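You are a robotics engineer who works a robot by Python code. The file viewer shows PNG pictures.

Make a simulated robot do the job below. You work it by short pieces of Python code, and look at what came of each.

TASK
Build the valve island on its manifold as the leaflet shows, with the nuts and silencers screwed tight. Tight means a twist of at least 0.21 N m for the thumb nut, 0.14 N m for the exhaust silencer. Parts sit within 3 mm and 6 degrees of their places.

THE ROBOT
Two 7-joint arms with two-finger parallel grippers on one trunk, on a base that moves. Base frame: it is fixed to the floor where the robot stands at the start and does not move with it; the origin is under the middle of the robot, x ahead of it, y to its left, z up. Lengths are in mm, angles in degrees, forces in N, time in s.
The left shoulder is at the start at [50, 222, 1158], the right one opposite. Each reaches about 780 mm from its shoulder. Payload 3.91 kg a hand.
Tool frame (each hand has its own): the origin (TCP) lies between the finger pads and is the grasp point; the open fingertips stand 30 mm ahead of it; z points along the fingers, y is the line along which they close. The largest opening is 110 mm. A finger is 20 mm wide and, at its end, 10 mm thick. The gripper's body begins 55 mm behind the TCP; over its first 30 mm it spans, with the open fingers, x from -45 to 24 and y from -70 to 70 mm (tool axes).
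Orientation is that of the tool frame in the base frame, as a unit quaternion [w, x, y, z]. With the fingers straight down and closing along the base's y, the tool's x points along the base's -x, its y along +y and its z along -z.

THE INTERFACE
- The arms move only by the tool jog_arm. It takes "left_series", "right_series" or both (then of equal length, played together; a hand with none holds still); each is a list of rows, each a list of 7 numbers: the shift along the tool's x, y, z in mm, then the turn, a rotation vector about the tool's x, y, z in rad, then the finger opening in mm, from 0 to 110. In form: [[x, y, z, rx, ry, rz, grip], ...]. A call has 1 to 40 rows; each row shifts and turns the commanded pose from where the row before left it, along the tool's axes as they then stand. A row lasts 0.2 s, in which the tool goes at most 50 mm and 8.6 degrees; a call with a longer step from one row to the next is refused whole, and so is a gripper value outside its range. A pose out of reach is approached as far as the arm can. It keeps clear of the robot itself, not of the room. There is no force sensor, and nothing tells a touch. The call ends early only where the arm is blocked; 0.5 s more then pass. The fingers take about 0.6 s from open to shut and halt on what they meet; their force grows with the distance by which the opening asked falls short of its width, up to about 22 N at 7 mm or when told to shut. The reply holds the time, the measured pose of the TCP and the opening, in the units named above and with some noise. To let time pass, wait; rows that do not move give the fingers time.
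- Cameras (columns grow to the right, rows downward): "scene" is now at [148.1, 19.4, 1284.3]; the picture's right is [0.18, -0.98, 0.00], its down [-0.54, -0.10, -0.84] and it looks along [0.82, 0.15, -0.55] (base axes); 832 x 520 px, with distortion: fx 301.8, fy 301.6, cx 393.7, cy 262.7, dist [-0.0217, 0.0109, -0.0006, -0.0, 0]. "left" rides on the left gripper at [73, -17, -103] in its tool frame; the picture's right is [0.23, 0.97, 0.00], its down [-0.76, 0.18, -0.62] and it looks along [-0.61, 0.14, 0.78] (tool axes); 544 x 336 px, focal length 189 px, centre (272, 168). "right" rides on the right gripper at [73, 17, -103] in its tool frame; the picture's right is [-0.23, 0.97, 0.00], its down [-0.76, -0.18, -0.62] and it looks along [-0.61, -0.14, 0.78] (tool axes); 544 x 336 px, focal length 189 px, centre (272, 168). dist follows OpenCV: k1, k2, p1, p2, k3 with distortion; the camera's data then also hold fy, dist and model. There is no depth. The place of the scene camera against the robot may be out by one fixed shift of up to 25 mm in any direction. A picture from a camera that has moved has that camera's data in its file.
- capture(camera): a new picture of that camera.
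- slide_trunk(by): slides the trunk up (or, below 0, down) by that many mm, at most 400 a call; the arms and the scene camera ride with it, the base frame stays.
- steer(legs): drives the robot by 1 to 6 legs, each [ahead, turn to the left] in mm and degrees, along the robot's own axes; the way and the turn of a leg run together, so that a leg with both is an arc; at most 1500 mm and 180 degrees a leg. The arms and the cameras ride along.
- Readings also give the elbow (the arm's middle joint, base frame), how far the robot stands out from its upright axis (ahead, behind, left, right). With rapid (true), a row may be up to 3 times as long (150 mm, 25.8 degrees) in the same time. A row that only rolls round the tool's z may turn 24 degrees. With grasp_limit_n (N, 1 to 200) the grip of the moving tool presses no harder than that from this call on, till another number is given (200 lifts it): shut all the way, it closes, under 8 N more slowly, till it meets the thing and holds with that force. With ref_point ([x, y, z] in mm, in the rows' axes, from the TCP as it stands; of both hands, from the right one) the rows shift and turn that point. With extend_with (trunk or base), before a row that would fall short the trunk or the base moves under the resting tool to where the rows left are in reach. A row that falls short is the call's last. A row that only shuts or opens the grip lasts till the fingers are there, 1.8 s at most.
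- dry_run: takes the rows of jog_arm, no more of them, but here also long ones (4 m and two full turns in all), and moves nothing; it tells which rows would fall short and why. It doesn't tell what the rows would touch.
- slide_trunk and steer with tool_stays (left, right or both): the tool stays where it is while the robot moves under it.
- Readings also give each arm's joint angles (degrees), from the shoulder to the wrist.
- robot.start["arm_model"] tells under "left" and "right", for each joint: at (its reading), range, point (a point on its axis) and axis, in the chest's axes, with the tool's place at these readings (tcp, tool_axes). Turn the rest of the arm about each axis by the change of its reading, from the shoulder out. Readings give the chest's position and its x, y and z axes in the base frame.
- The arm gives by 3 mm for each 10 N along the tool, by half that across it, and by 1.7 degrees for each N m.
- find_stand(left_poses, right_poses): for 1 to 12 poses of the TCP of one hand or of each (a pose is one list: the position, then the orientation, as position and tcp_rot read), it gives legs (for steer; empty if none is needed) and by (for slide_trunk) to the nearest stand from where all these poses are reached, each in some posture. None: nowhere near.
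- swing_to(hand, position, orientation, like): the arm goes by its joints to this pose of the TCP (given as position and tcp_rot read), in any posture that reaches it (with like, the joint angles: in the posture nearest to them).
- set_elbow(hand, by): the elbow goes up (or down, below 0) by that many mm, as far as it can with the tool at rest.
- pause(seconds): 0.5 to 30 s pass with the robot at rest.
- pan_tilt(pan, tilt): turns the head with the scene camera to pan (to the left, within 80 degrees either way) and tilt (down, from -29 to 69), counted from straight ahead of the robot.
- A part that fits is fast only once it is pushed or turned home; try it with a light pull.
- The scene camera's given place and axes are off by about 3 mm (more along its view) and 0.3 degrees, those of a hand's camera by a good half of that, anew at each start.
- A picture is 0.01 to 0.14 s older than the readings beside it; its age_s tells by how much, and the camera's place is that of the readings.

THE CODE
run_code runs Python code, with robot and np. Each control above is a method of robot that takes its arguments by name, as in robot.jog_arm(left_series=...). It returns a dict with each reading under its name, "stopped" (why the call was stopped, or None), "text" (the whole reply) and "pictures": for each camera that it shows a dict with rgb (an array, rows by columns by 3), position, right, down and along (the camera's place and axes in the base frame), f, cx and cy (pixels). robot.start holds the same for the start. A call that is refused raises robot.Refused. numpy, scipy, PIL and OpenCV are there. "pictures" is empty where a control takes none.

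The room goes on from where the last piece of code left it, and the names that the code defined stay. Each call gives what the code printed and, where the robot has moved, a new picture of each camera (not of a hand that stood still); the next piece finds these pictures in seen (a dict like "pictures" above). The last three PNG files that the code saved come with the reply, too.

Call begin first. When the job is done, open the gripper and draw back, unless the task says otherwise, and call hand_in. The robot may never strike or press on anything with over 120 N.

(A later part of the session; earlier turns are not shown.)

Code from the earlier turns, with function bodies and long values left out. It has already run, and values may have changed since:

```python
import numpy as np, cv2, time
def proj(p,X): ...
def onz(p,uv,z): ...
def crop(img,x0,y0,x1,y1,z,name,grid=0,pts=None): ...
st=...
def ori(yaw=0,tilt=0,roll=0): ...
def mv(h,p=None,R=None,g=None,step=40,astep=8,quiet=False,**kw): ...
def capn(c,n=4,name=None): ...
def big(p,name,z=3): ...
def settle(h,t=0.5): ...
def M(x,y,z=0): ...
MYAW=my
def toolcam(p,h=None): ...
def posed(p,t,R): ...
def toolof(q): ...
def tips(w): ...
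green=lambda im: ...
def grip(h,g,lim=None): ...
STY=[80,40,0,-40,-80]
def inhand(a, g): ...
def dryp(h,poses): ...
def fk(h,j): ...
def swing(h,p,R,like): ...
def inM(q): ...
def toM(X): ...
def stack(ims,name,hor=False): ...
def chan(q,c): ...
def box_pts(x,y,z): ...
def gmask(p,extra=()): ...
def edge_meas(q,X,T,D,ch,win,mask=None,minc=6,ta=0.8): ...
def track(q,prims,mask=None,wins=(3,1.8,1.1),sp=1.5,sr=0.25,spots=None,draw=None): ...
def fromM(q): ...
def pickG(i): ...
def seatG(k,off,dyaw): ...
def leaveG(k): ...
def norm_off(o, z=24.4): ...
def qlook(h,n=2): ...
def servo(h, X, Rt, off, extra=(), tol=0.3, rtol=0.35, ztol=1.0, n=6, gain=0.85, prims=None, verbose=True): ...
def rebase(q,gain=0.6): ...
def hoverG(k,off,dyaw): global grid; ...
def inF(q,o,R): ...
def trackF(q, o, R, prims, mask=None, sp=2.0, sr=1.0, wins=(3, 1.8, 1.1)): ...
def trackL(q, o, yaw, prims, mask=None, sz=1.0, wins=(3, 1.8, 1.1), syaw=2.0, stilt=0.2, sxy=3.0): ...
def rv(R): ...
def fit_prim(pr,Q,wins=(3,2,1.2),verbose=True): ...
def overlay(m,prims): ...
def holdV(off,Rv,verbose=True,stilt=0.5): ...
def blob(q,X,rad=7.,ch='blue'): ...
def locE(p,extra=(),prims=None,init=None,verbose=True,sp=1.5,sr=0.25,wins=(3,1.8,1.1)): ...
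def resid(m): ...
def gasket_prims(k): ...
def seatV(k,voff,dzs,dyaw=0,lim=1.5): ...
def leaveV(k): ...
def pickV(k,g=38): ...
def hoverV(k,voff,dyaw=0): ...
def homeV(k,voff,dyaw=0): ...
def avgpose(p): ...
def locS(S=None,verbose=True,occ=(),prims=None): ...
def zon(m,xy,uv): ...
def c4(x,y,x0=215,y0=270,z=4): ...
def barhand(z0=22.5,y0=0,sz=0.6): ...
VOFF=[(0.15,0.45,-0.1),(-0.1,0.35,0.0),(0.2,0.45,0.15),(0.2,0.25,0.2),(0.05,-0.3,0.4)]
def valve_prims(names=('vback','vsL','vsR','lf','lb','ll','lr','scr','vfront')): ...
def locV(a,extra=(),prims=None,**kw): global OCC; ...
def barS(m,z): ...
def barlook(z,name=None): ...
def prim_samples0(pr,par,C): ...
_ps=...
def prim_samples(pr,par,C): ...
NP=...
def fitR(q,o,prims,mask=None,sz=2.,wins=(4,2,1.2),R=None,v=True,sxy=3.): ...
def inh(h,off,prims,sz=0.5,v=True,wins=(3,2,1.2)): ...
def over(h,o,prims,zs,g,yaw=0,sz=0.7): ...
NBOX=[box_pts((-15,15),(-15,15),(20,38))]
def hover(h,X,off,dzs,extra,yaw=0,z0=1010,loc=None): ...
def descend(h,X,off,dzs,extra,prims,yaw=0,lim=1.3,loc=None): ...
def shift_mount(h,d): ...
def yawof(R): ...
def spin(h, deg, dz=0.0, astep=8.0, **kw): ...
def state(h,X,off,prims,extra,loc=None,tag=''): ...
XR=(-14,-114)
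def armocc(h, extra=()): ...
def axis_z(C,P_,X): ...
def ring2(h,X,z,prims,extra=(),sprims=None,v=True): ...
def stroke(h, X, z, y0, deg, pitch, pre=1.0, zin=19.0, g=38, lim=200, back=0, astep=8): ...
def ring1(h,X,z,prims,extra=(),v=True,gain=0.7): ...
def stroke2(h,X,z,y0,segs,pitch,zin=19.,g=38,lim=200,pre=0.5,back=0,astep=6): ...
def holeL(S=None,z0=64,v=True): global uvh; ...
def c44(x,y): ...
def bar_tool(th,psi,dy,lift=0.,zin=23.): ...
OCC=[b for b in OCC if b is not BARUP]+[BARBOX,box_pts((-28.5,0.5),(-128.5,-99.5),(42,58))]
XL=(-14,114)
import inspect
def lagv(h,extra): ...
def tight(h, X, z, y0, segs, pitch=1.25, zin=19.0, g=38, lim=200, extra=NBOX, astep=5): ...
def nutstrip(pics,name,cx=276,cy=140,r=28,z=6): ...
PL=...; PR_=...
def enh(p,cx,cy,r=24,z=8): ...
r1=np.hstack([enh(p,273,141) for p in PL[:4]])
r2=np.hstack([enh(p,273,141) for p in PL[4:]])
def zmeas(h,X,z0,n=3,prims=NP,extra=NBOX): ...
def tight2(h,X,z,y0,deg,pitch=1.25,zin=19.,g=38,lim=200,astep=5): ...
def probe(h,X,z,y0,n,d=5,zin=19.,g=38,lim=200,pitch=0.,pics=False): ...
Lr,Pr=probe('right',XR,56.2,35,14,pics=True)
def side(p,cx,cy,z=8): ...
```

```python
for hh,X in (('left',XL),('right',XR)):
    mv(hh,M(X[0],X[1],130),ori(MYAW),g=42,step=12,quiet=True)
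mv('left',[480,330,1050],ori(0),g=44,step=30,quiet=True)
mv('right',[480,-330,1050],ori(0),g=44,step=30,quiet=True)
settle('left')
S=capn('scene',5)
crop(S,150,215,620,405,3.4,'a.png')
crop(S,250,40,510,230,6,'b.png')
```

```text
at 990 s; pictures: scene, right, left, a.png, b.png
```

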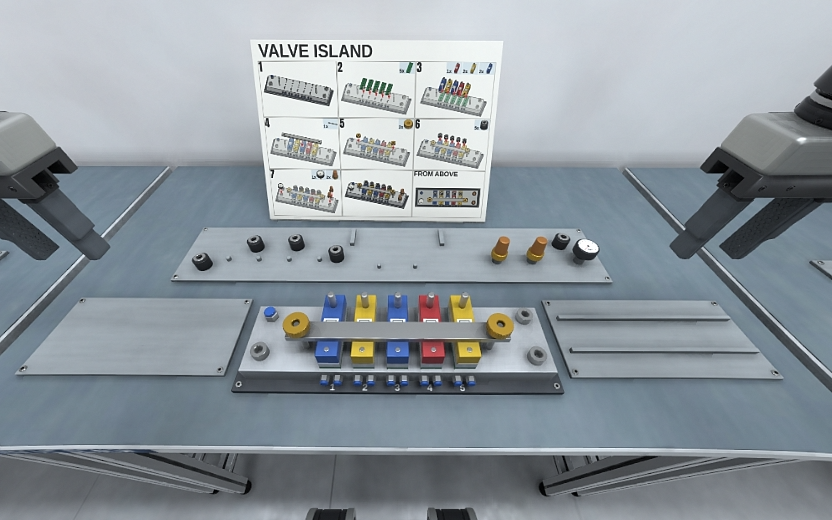

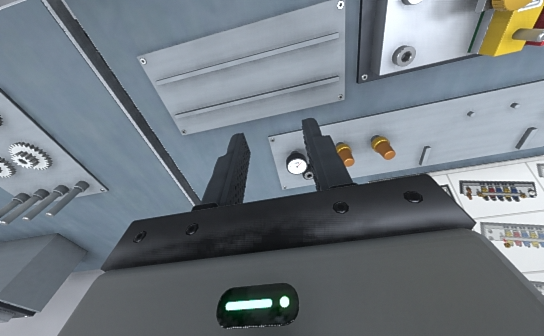

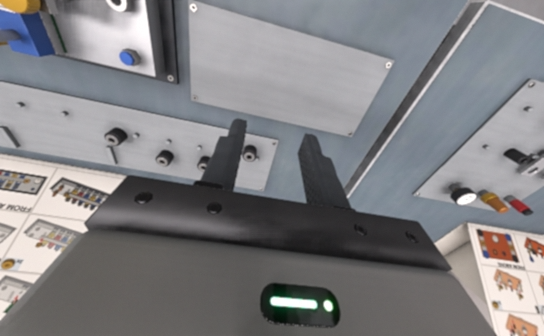

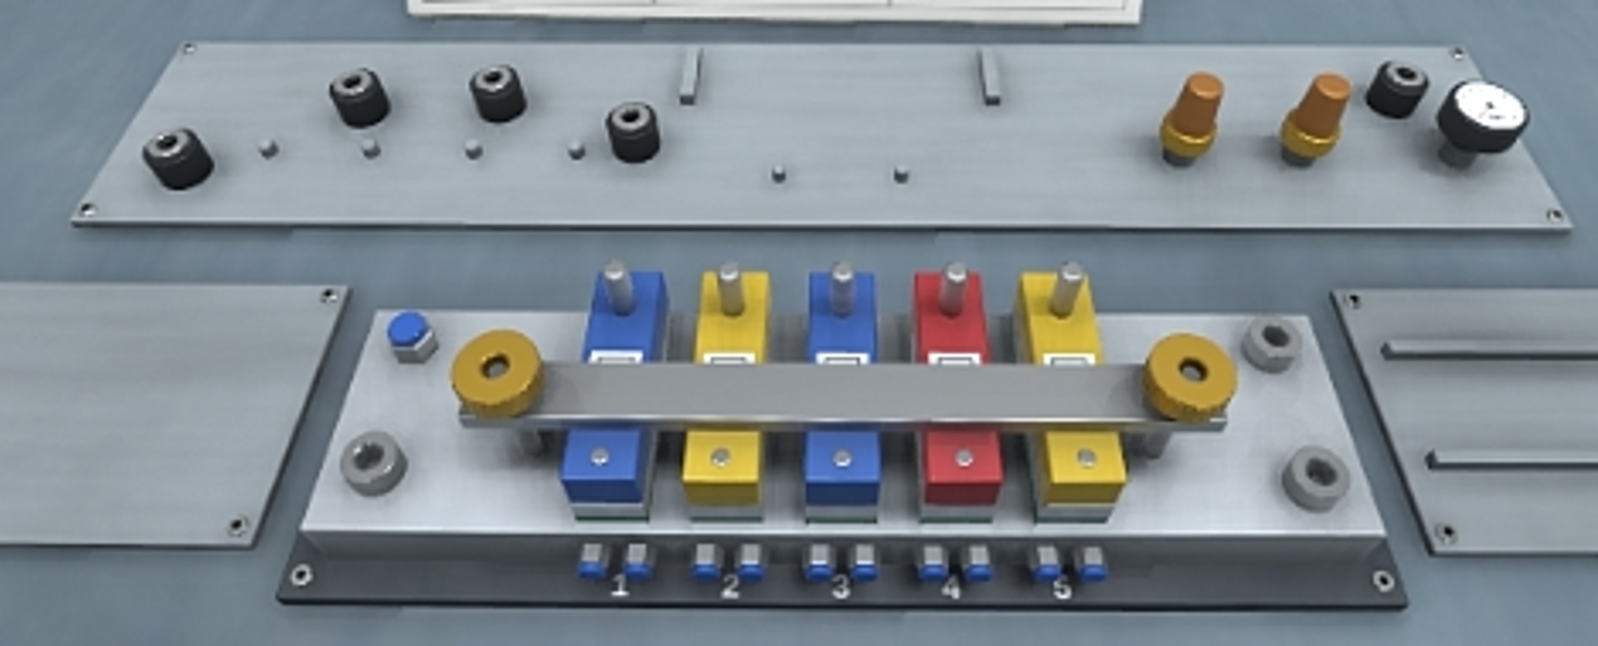

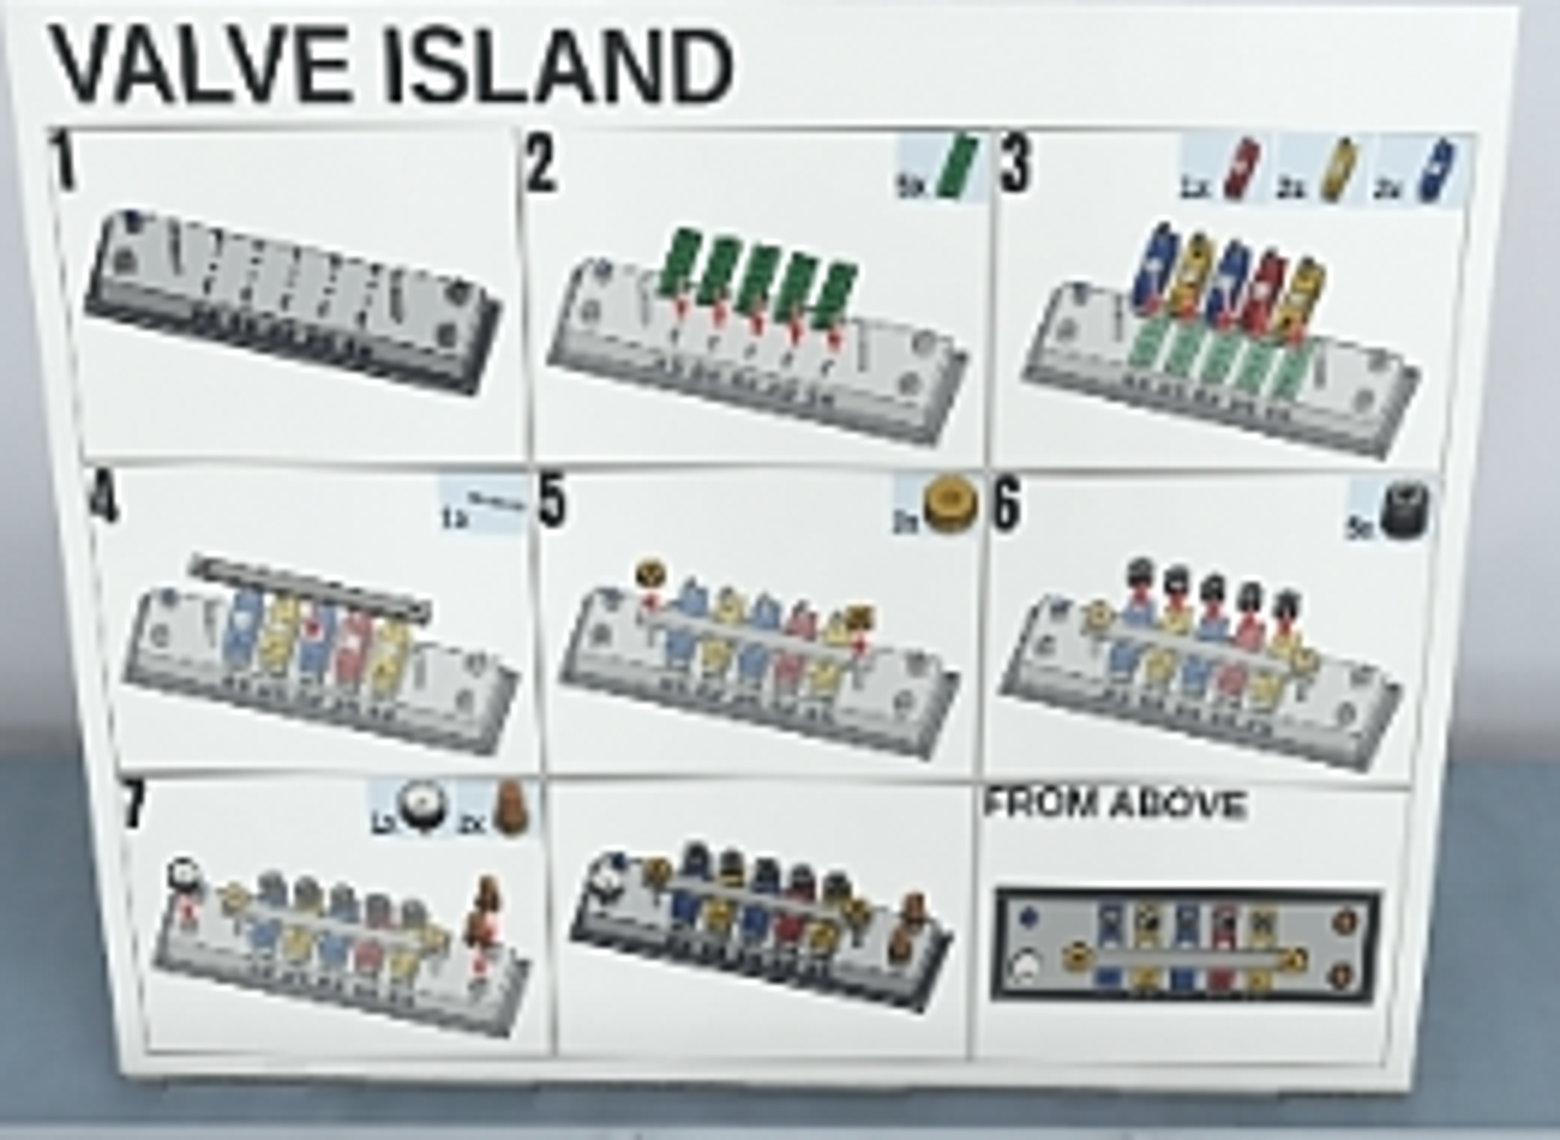

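```python
print('leaflet foot',onz(S,(271,220),862),onz(S,(486,222),862))
print('tray back',onz(S,(205,228),866.6),onz(S,(582,229),866.6))
print(len(OCC),[ (np.round(b.min(0)),np.round(b.max(0))) for b in OCC])
for uv in [(200,258),(253,240),(295,239),(335.5,250),(562,237)]: print(onz(S,uv,886.5))
print(dryp('right',[([600,-100,1020],ori(0)),([616,95,1000],ori(0)),([616,95,905],ori(0))]))
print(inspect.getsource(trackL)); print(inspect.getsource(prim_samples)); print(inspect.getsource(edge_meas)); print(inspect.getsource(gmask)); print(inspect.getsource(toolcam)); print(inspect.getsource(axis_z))
```

```text
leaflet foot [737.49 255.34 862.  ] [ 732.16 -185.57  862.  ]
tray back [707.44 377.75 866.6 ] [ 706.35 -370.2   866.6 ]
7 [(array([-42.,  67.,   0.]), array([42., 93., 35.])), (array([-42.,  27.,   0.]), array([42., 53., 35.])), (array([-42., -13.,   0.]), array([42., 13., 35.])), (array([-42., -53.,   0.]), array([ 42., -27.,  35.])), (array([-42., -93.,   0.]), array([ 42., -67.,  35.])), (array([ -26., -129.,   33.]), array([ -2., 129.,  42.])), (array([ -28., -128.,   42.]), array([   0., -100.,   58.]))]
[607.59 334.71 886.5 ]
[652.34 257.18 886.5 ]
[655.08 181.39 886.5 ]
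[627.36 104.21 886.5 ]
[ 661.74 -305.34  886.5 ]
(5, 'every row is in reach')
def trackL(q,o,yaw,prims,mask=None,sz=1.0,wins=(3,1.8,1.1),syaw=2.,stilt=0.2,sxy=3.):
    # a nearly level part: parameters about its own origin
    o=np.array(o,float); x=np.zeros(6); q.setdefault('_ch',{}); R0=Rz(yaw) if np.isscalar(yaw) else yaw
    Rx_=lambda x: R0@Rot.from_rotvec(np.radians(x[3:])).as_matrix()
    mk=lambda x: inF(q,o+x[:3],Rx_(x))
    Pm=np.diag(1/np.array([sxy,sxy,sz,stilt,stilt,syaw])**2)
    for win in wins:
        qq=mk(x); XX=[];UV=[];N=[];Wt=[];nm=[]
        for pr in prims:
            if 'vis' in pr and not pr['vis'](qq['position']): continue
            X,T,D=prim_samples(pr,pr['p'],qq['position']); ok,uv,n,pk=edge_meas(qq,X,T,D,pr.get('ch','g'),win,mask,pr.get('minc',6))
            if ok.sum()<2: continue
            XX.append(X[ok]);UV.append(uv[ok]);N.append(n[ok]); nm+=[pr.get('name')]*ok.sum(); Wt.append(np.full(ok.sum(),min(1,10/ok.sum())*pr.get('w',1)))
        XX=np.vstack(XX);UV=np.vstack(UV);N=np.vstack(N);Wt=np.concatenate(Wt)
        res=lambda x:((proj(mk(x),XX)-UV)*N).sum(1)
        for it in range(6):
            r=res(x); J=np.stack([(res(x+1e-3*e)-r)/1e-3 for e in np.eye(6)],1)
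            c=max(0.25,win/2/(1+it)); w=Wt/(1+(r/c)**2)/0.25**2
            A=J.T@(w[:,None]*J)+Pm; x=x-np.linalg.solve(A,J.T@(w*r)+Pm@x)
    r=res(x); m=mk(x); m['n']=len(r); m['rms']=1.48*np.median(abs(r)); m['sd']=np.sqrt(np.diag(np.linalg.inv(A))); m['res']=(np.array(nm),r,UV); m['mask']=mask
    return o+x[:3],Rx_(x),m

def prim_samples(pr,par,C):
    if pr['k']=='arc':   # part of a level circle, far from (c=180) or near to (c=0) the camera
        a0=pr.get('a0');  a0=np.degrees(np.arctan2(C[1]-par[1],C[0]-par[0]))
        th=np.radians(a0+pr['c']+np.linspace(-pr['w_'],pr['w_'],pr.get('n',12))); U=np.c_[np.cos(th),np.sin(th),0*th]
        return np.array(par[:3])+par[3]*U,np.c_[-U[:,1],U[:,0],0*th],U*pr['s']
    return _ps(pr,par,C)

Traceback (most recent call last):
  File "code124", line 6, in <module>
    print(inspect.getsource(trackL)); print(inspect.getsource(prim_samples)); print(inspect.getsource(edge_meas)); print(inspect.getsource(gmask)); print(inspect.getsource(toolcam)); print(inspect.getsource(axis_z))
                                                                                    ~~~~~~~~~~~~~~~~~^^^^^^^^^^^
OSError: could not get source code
at 990 s; pictures: scene
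```

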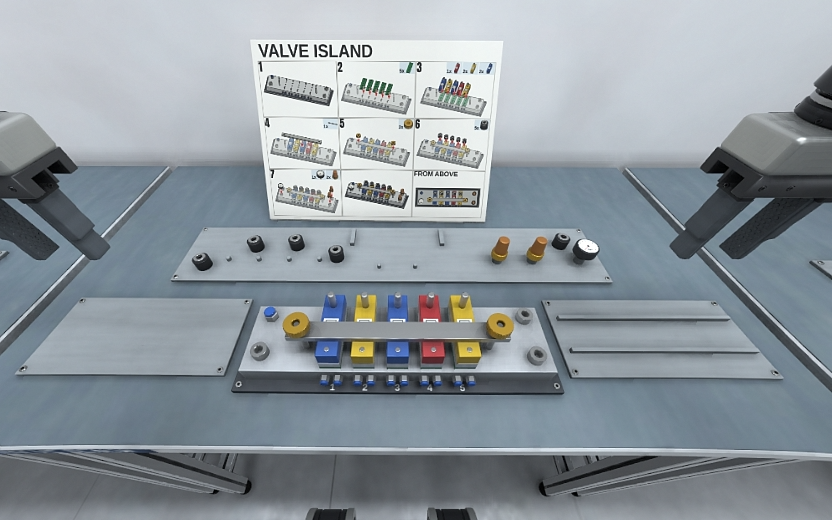

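```python
OCC.append(OCC[-1]*[1,-1,1])
h='right'
mv(h,[590,-100,1030],ori(0),g=44,step=35,quiet=True)
CP=[]
for P in ([585,95,1000],[616.6,95,965],[616.6,95,932]):
    mv(h,P,ori(0),step=25,quiet=True); settle(h); CP.append(qlook(h,5))
ims=[]
for p in CP:
    q=posed(p,*p['cmd']); u=proj(q,[616.6,95,880]); print(u,p['tcp']-p['cmd'][0])
    x,y=int(u[0]),int(u[1]); g=p['rgb'][y-26:y+26,x-26:x+26][::-1,::-1]
    ims.append(cv2.resize((255*(g/255.)**0.7).astype(np.uint8),None,fx=10,fy=10,interpolation=cv2.INTER_CUBIC))
stack(ims,'a.png',hor=True)
```

```text
[279.06 122.67] [ 0.85 -0.77  0.7 ]
[273.58 109.71] [0.54 0.33 1.1 ]
[273.87 124.12] [ 2.62 -0.72  1.1 ]
at 997 s; pictures: scene, right, a.png
```

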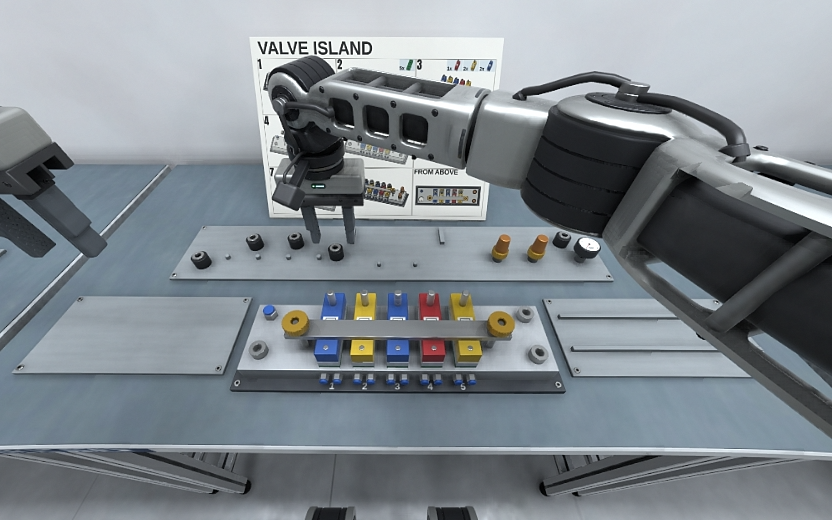

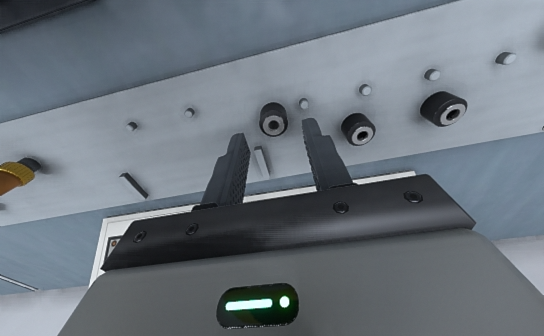

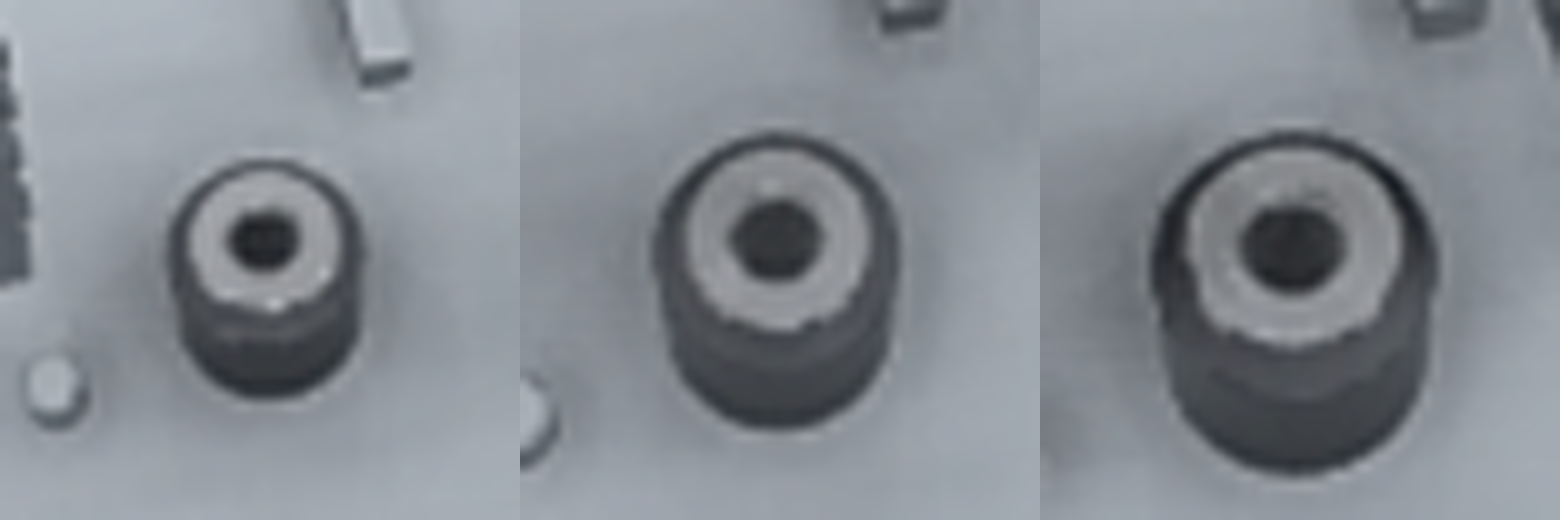

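```python
Q=[avgpose(p) for p in CP]
for q in Q: q['_ch']={}
c0=[616.6,95]
prs=[dict(name='ring',k='circ',p=[*c0,888,9.2],s=-1,n=24,minc=4),dict(name='hole',k='circ',p=[*c0,888,4.6],s=1,n=16,minc=4),
     dict(name='far',k='arc',p=[*c0,885,12],c=180,w_=80,n=20,s=1,minc=4),dict(name='bot',k='arc',p=[*c0,866.6,12],c=0,w_=75,n=20,s=1,minc=4)]
for pr in prs: fit_prim(pr,Q)
print('single view')
import copy
q=Q[2]
for pr in prs:
    p2=copy.deepcopy(pr); p2['p']=np.array(p2['p']); p2['sg']=[0.01,1,2,2]; p2['p'][0]=prs[0]['p'][0]; fit_prim(p2,[q])
u=proj(q,[616.6,95,880]); x,y=int(u[0]),int(u[1])
crop(CP[2],x-26,y-26,x+26,y+26,16,'a.png',pts=overlay(q,prs))
```

```text
ring [614.63  94.88 889.39   8.92] n 71 views 3 mad 0.254
hole [615.01  94.81 887.58   4.24] n 48 views 3 mad 0.307
far [614.99  94.78 886.14  11.99] n 60 views 3 mad 0.121
bot [615.49  94.6  866.25  12.19] n 60 views 3 mad 0.215
single view
ring [614.63  94.8  889.58   8.91] n 24 views 1 mad 0.147
hole [614.63  94.96 888.61   4.24] n 16 views 1 mad 0.159
far [614.63  94.86 887.05  11.9 ] n 20 views 1 mad 0.072
bot [614.63  94.75 868.38  12.01] n 20 views 1 mad 0.072
at 997 s; pictures: a.png
```

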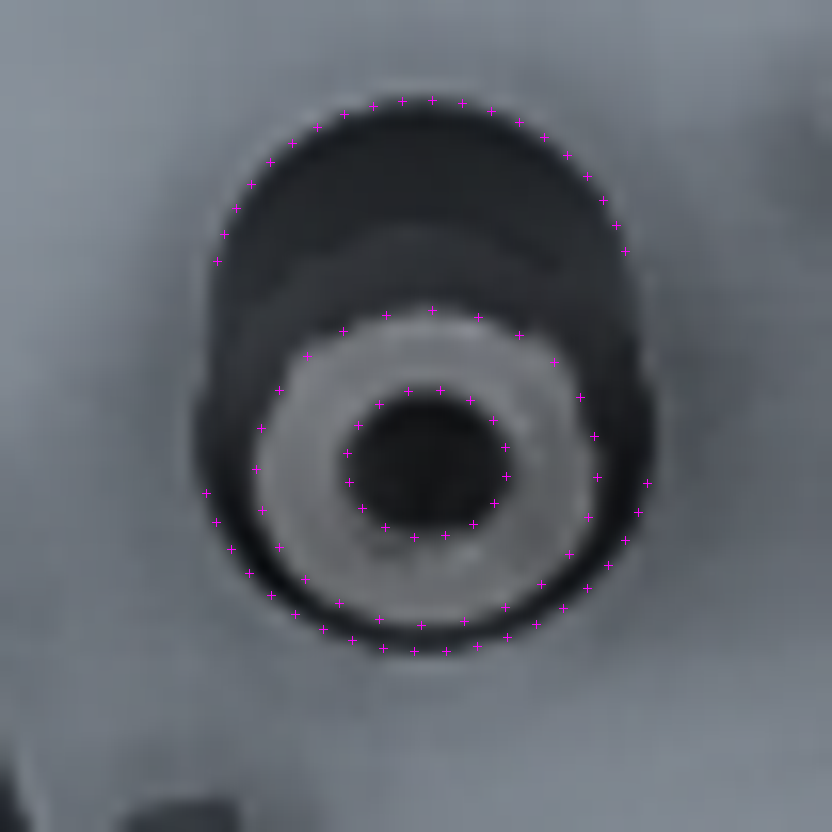

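```python
CPR=[dict(name='ring',k='circ',p=[0,0,0,8.9],s=-1,n=24,minc=4),dict(name='hole',k='circ',p=[0,0,-0.97,4.24],s=1,n=16,minc=4),
     dict(name='far',k='arc',p=[0,0,-2.5,11.9],c=180,w_=70,n=16,s=1,minc=4),dict(name='bot',k='arc',p=[0,0,-21.2,12.0],c=0,w_=70,n=16,s=1,minc=4)]
CBOX=[np.array([[x,y,z] for x in(-13,13) for y in(-13,13) for z in(16,42)],float)]
def pickcoil(h,o,zs=(930,915),g=34,zin=18.):
    o=over(h,o,CPR,zs,g,sz=0.5)
    mv(h,[o[0],o[1],o[2]+zin],ori(0),step=4,quiet=True); settle(h)
    o1,m,a=inh(h,[0,0,zin],CPR,sz=0.7)
    if abs(o1[0])>0.7 or abs(o1[1])>0.7:
        c,Rc=st.cmd[h]; mv(h,c+Rc@[o1[0],o1[1],0],Rc,step=2,quiet=True); settle(h); o1,m,a=inh(h,[0,0,zin],CPR,sz=0.7)
    grip(h,0,200); settle(h)
    o2,m,a=inh(h,[o1[0],0,o1[2]],CPR,sz=0.5)
    c,Rc=st.cmd[h]; mv(h,c+[0,0,12],Rc,step=4,quiet=True); settle(h)
    o3,m,a=inh(h,o2,CPR,sz=0.5)
    return o3,m,a
off,m,a=pickcoil('right',[615.3,94.8,888.2])
crop(a,245,105,305,165,14,'a.png',pts=overlay(m,CPR))
```

```text
ring [613.03  94.91 888.47] 72 0.15 [0.17 0.07 0.35]
  meas-cmd [ 0.74 -1.01  0.6 ]
ring [613.19  93.85 888.64] 69 0.17 [0.18 0.07 0.32]
  meas-cmd [ 2.98  0.14 -0.1 ]
 in hand [-0.05  0.2  18.28] 70 0.21 [0.2  0.07 0.34]
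 grip right 0 -> 23.8
 in hand [-0.07  0.16 18.43] 70 0.22 [0.18 0.07 0.31]
 in hand [-0.06  0.12 18.44] 71 0.23 [0.18 0.07 0.31]
at 1004 s; pictures: scene, right, a.png
```

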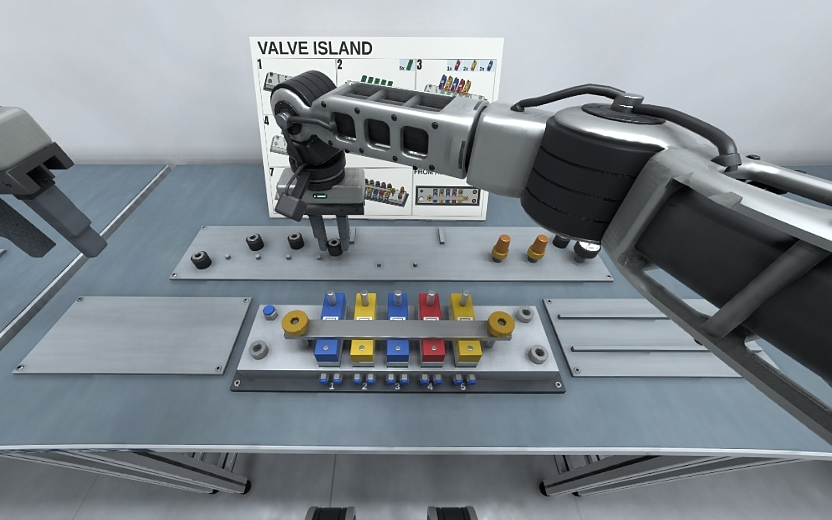

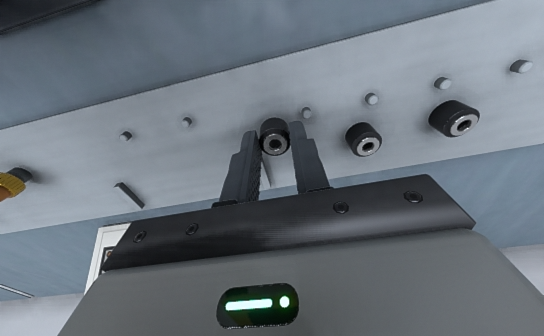

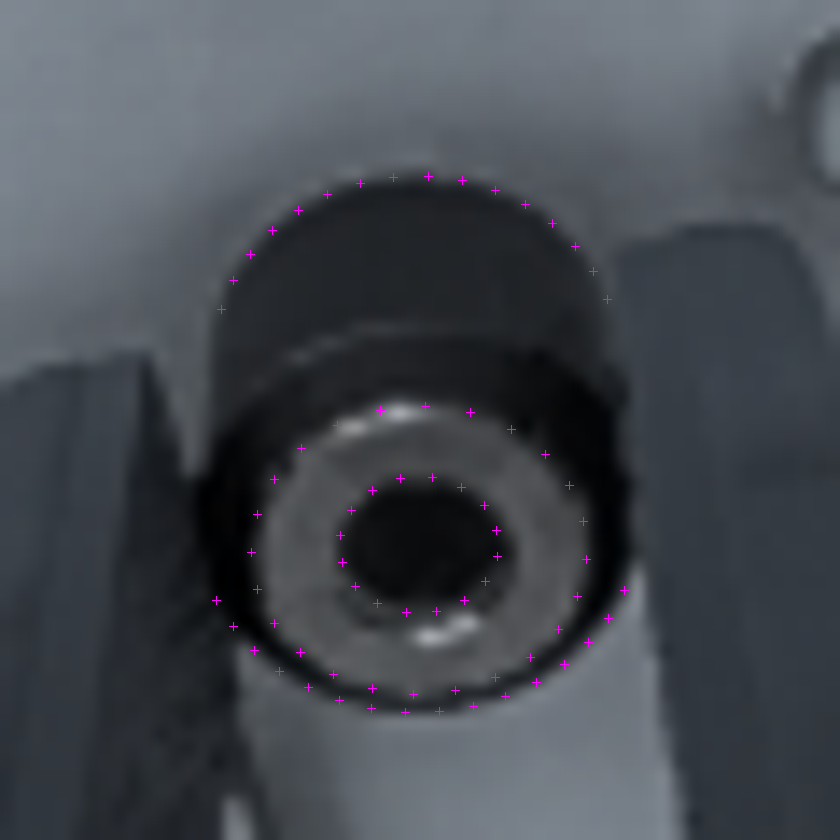

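```python
c,Rc=st.cmd[h]; mv(h,[c[0],c[1],1020],Rc,step=25,quiet=True)
X4=(25.2,-39.75)
q=hover(h,X4,off,[105,92,92],CBOX,z0=1020)
m=q['M']
print(VOFF)
pts=np.array([proj(m,[25.2,y,58]) for y in STY])
print(pts)
crop(q,200,70,480,200,5.5,'a.png',pts=pts)
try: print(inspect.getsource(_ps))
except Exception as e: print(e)
```

```text
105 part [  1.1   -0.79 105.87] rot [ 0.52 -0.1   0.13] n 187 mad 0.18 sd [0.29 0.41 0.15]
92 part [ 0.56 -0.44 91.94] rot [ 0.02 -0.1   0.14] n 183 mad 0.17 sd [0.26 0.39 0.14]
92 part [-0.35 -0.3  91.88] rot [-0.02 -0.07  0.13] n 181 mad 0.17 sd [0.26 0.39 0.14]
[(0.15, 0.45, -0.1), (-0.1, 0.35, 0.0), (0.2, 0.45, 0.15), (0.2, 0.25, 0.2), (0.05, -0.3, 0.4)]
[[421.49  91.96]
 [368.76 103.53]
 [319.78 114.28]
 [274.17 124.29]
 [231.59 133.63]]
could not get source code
at 1011 s; pictures: scene, right, a.png
```

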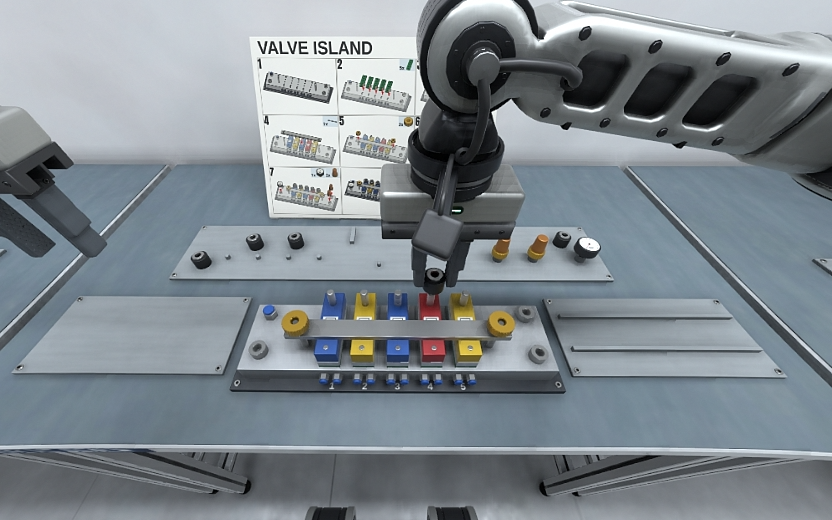

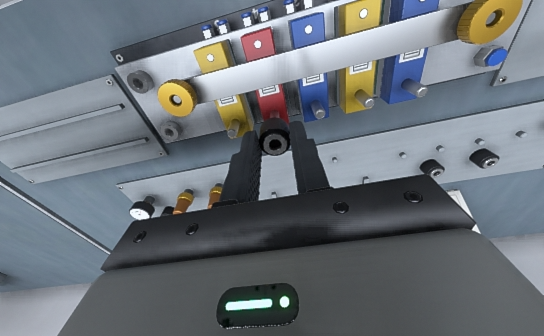

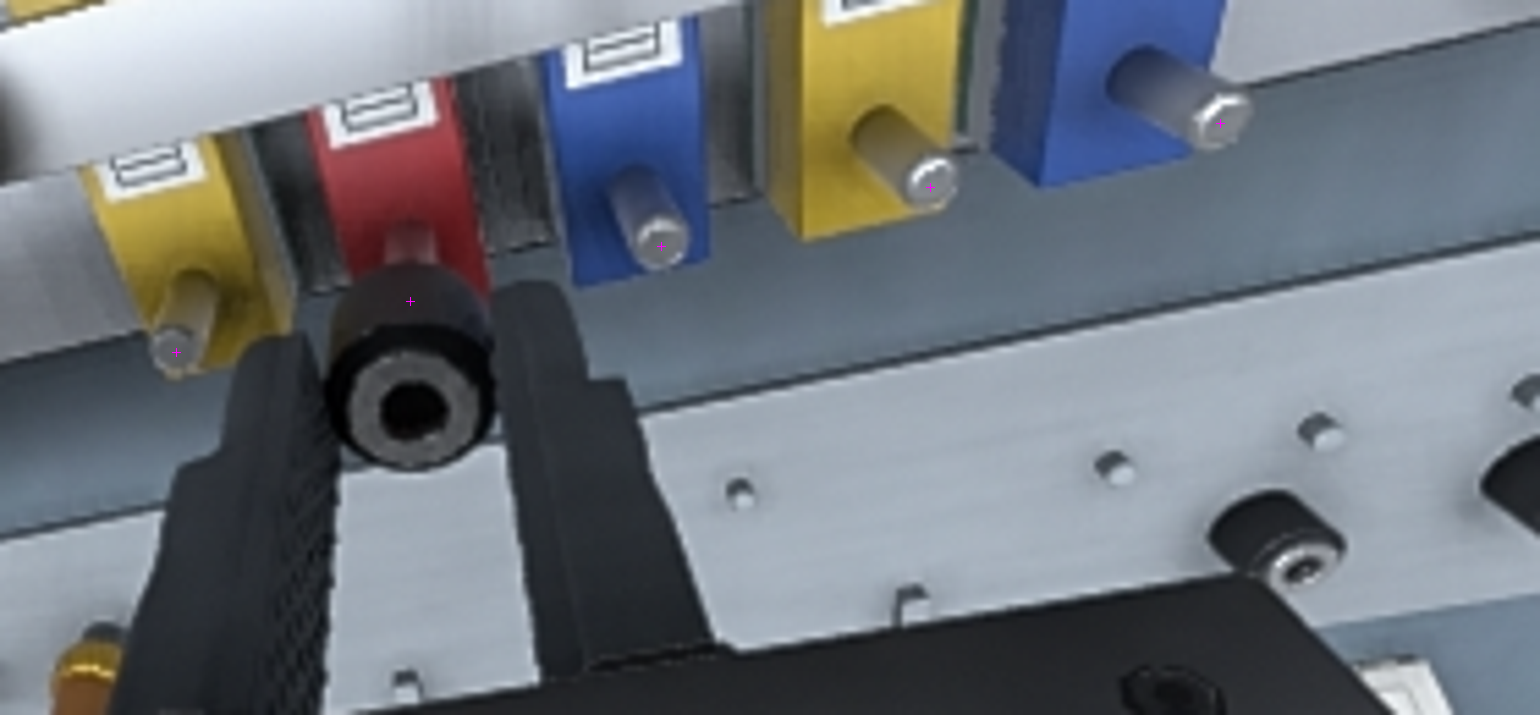

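```python
VQ=[q['M']]
for (dx,y,dz) in [(0,-60,100),(-25,-60,100),(25,-20,105),(-25,20,100),(20,50,100),(0,20,95)]:
    Rt=ori(MYAW); mv(h,M(25+dx,y,dz)-Rt@off,Rt,step=20,quiet=True); settle(h)
    a=qlook(h,4); qq=locE(a,CBOX,verbose=False); m=qq['M']; m['mask']=gmask(a,CBOX); m['_ch']={}; VQ.append(m); print(qq['n'],'%.2f'%qq['rms'],end='; ')
print()
chs=['blue','yellow','blue','red','yellow']; STEM=[]
for k in range(5):
    y=STY[k]+VOFF[k][1]
    foot=dict(name='foot%d'%k,k='arc',p=[25,y,33.5,4.],c=0,w_=75,n=10,s=1,ch=chs[k],minc=3,sg=[2,2,0.2,0.3]); fit_prim(foot,VQ,wins=(2,1.5,1.2))
    tp=dict(name='top%d'%k,k='arc',p=[25,y,56.8,4.],c=180,w_=90,n=10,s=1,ch=chs[k],minc=3,sg=[2,2,2,0.3]); fit_prim(tp,VQ,wins=(2,1.5,1.2))
    STEM.append((foot,tp))
m=VQ[-1]; crop(m,160,70,400,190,6.5,'a.png',pts=overlay(m,[p for s in STEM for p in s]))
```

```text
169 0.19; 223 0.14; 109 0.20; 282 0.14; 102 0.21; 202 0.17; 
foot0 [24.91 80.54 33.8   4.05] n 60 views 6 mad 0.228
top0 [24.92 80.47 57.04  4.3 ] n 58 views 7 mad 0.282
foot1 [24.86 40.47 33.66  4.1 ] n 50 views 5 mad 0.177
top1 [25.08 40.27 56.34  4.19] n 23 views 3 mad 0.147
foot2 [25.2   0.26 33.58  4.27] n 46 views 5 mad 0.267
top2 [25.36  0.13 55.91  4.22] n 36 views 4 mad 0.153
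foot3 [ 25.26 -39.91  33.63   4.23] n 42 views 5 mad 0.194
top3 [ 25.11 -39.85  57.09   4.21] n 20 views 3 mad 0.107
foot4 [ 25.21 -80.4   33.69   4.09] n 49 views 5 mad 0.149
top4 [ 25.12 -79.82  56.64   4.02] n 5 views 1 mad 0.067
at 1019 s; pictures: scene, right, a.png
```

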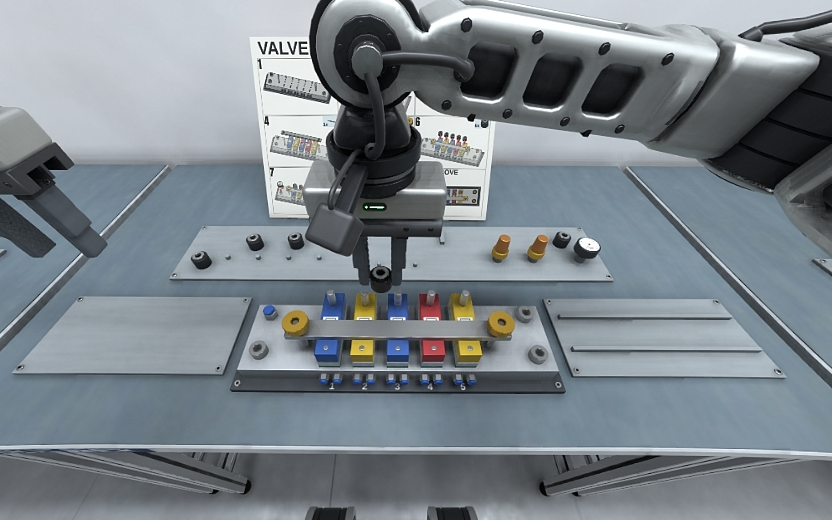

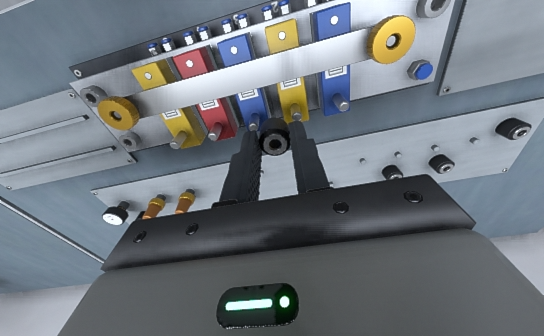

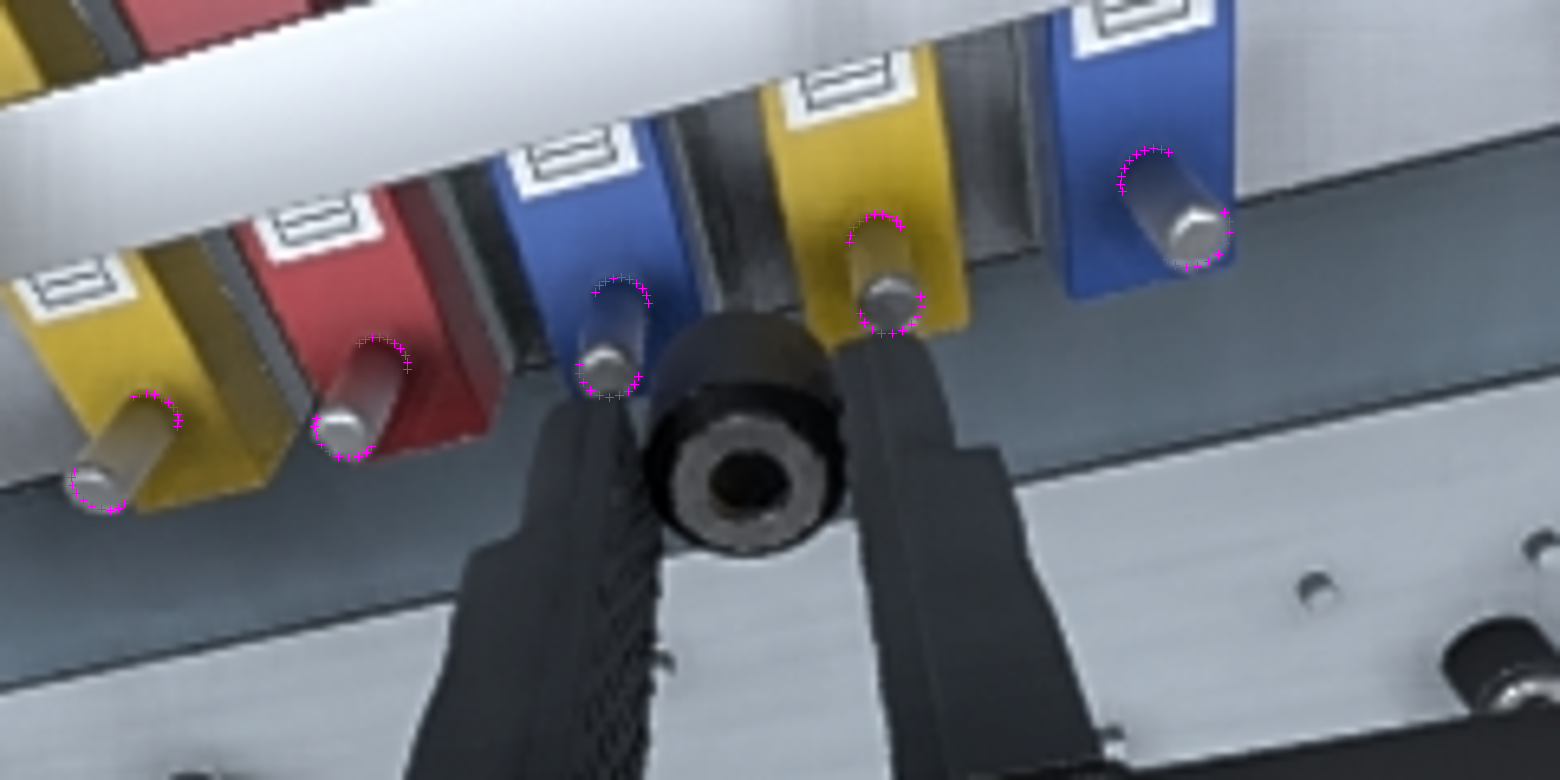

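```python
SX=[(24.9,80.5),(24.95,40.4),(25.25,0.2),(25.2,-39.9),(25.2,-80.35)]
off,m,a=inh(h,off,CPR)
q=hover(h,SX[3],off,[92,84,82,81.5],CBOX,z0=None)
q=descend(h,SX[3],off,[79.5,78,76,73,68,62,58,56.5],CBOX,CPR)
big(q,'a.png',2)
```

```text
in hand [-0.2   0.16 18.61] 65 0.24 [0.19 0.07 0.32]
92 part [ 0.09 -0.16 91.46] rot [-0.02  0.24 -0.35] n 179 mad 0.17 sd [0.26 0.38 0.14]
84 part [-0.   -0.11 84.  ] rot [ 0.01 -0.32  0.15] n 173 mad 0.17 sd [0.25 0.36 0.14]
82 part [ 0.41  0.16 82.18] rot [-0.01  0.26  0.15] n 171 mad 0.18 sd [0.24 0.35 0.14]
81.5 part [ 0.41  0.24 82.24] rot [-0.02  0.25  0.16] n 172 mad 0.20 sd [0.24 0.36 0.14]
79.5 true-cmd [-0.64 -0.17  0.04] meas-cmd [ 0.29  1.21 -1.75] in hand [-0.25  0.05 18.58] part [-0.56 -0.26 79.57]
78 true-cmd [-0.69  0.09 -0.08] meas-cmd [-1.04 -0.06  0.05] in hand [-0.38  0.08 18.77] part [-0.54  0.02 77.76]
76 true-cmd [-0.54  0.06 -0.02] meas-cmd [-0.44  1.22 -0.15] in hand [-0.51  0.02 18.94] part [-0.27 -0.06 75.64]
73 true-cmd [-0.52  0.1   0.17] meas-cmd [-0.    0.25  0.05] in hand [-0.41  0.06 18.84] part [-0.37  0.01 72.95]
68 true-cmd [-0.69 -0.04 -0.43] meas-cmd [ 0.74 -0.4  -1.05] in hand [-0.26  0.17 18.66] part [-0.62 -0.02 67.52]
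62 true-cmd [-0.85  0.04  0.05] meas-cmd [-0.92  0.32  0.15] in hand [ 0.08  0.21 18.28] part [-1.11  0.11 62.38]
58 true-cmd [-0.84 -0.3  -0.58] meas-cmd [-0.89  0.42 -0.95] in hand [-0.02  0.2  18.45] part [-1.01 -0.23 57.58]
56.5 true-cmd [-1.1   0.04  0.83] meas-cmd [-1.09  0.79  0.35] in hand [-0.04  0.2  18.44] part [-1.23  0.12 57.5 ]
at 1036 s; pictures: scene, right, a.png
```

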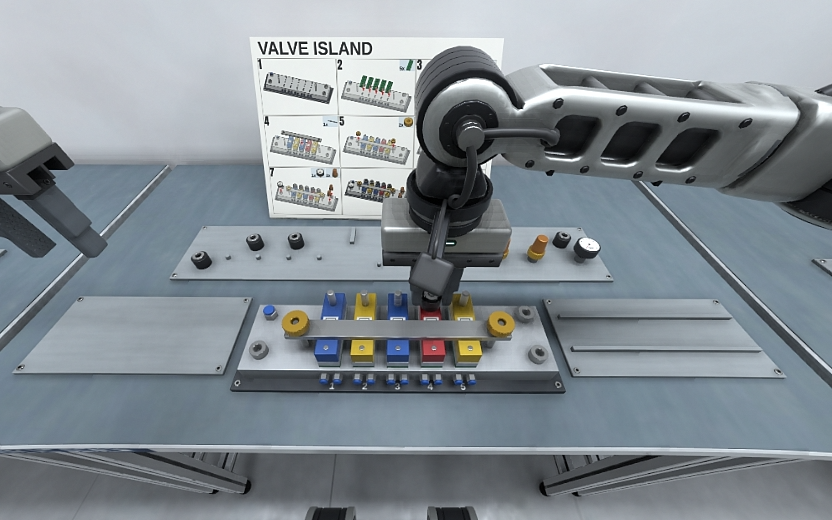

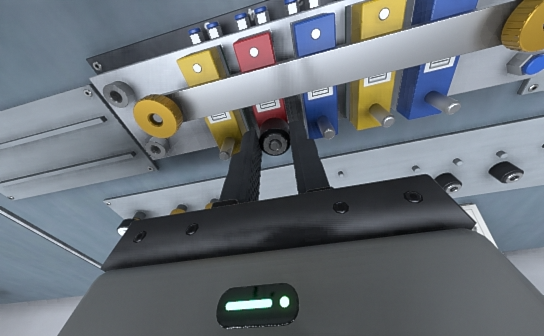

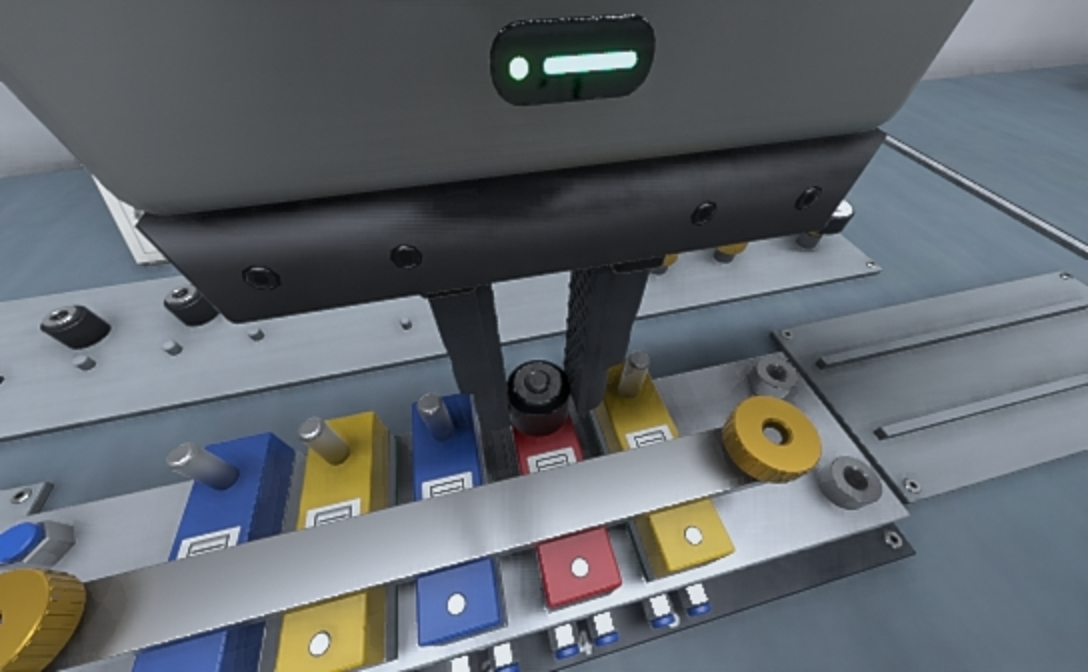

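```python
q=descend(h,SX[3],off,[55.5,54.5,53.5,52.5,51.5],CBOX,CPR,lim=6)
crop(q,235,100,315,175,10,'a.png')
```

```text
55.5 true-cmd [-1.    0.06  1.78] meas-cmd [-1.09  0.79  1.35] in hand [-0.03  0.2  18.43] part [-1.16  0.15 57.45]
54.5 true-cmd [-0.97  0.04  2.78] meas-cmd [-1.    0.76  2.35] in hand [-0.01  0.2  18.41] part [-1.15  0.13 57.48]
53.5 true-cmd [-1.    0.    3.78] meas-cmd [-1.    0.76  3.35] in hand [-0.03  0.2  18.42] part [-1.15  0.1  57.46]
52.5 true-cmd [-0.98  0.04  4.73] meas-cmd [-1.    0.76  4.35] in hand [-0.03  0.2  18.41] part [-1.14  0.13 57.43]
51.5 true-cmd [-1.05  0.15  5.79] meas-cmd [-1.09  0.79  5.35] in hand [ 0.    0.21 18.35] part [-1.19  0.24 57.55]
at 1041 s; pictures: scene, a.png
```

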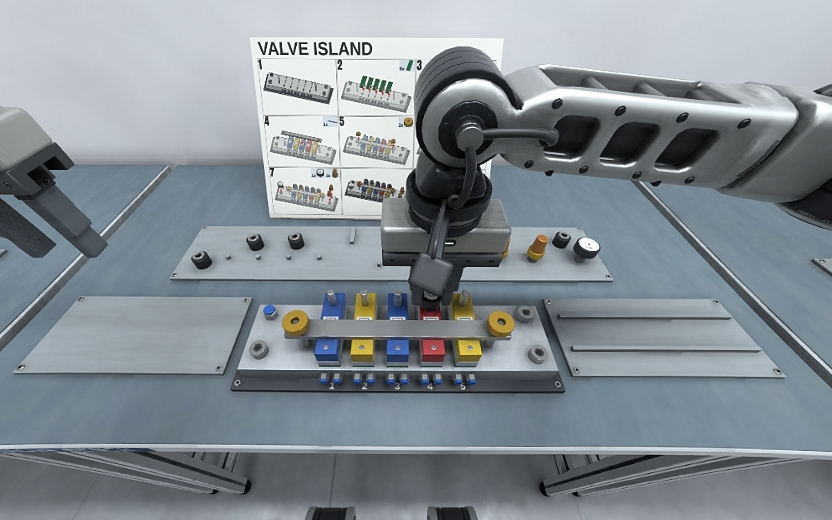

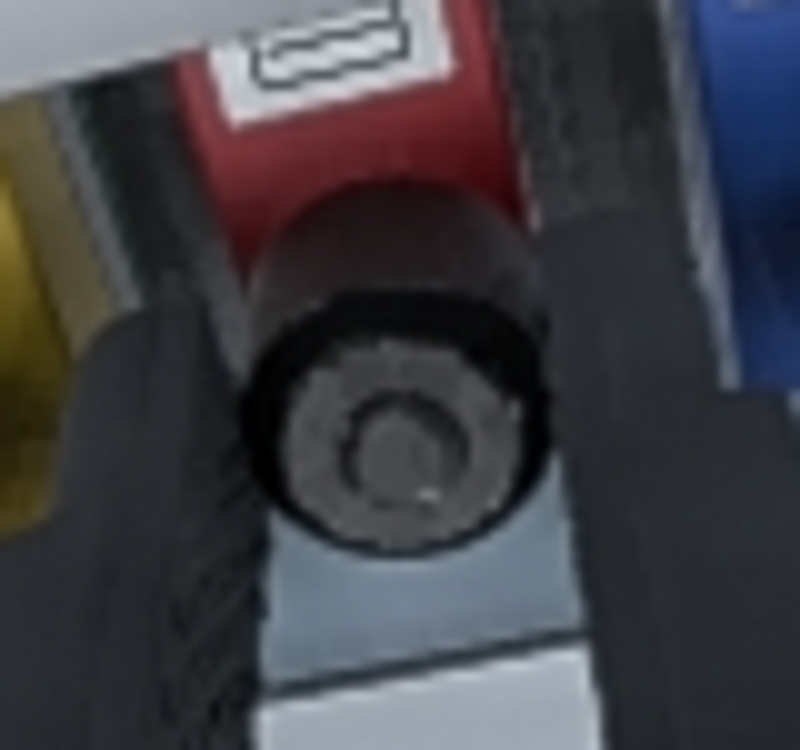

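```python
def coilz(m,X,z=55.7):
    m['_ch']={}
    o1,m1=fitR(m,[X[0],X[1],z],[CPR[0],CPR[2],CPR[3]],None,sz=1.5,v=False,sxy=1.5); za=axis_z(m['position'],o1,X)
    return o1-[*X,0],za
print(coilz(q['M'],SX[3]))
q=descend(h,SX[3],off,[55.5,57.3,58.3,59.3,60.3],CBOX,CPR,lim=6)
print(coilz(q['M'],SX[3]))
```

```text
(array([-1.02,  0.19, 57.33]), (np.float64(55.65391780795582), np.float64(0.019039690535214242)))
55.5 true-cmd [-1.03  0.18  1.85] meas-cmd [-0.97  0.86  1.35] in hand [-0.05  0.23 18.42] part [-1.16  0.28 57.54]
57.3 true-cmd [-0.93  0.19  0.03] meas-cmd [-0.97  0.86 -0.45] in hand [-0.08  0.2  18.49] part [-1.05  0.25 57.44]
58.3 true-cmd [-0.89  0.09 -0.99] meas-cmd [-0.9   0.73 -1.45] in hand [-0.04  0.23 18.42] part [-1.07  0.21 57.5 ]
59.3 true-cmd [-0.89  0.11 -1.94] meas-cmd [-0.87  0.83 -2.45] in hand [-0.08  0.21 18.48] part [-1.03  0.19 57.49]
60.3 true-cmd [-0.72 -0.05 -0.07] meas-cmd [-0.13  0.18 -0.15] in hand [-0.06  0.12 18.48] part [-0.83 -0.06 60.36]
(array([-0.51, -0.09, 59.9 ]), (np.float64(59.12055740300701), np.float64(0.19807695820328222)))
at 1047 s; pictures: scene
```

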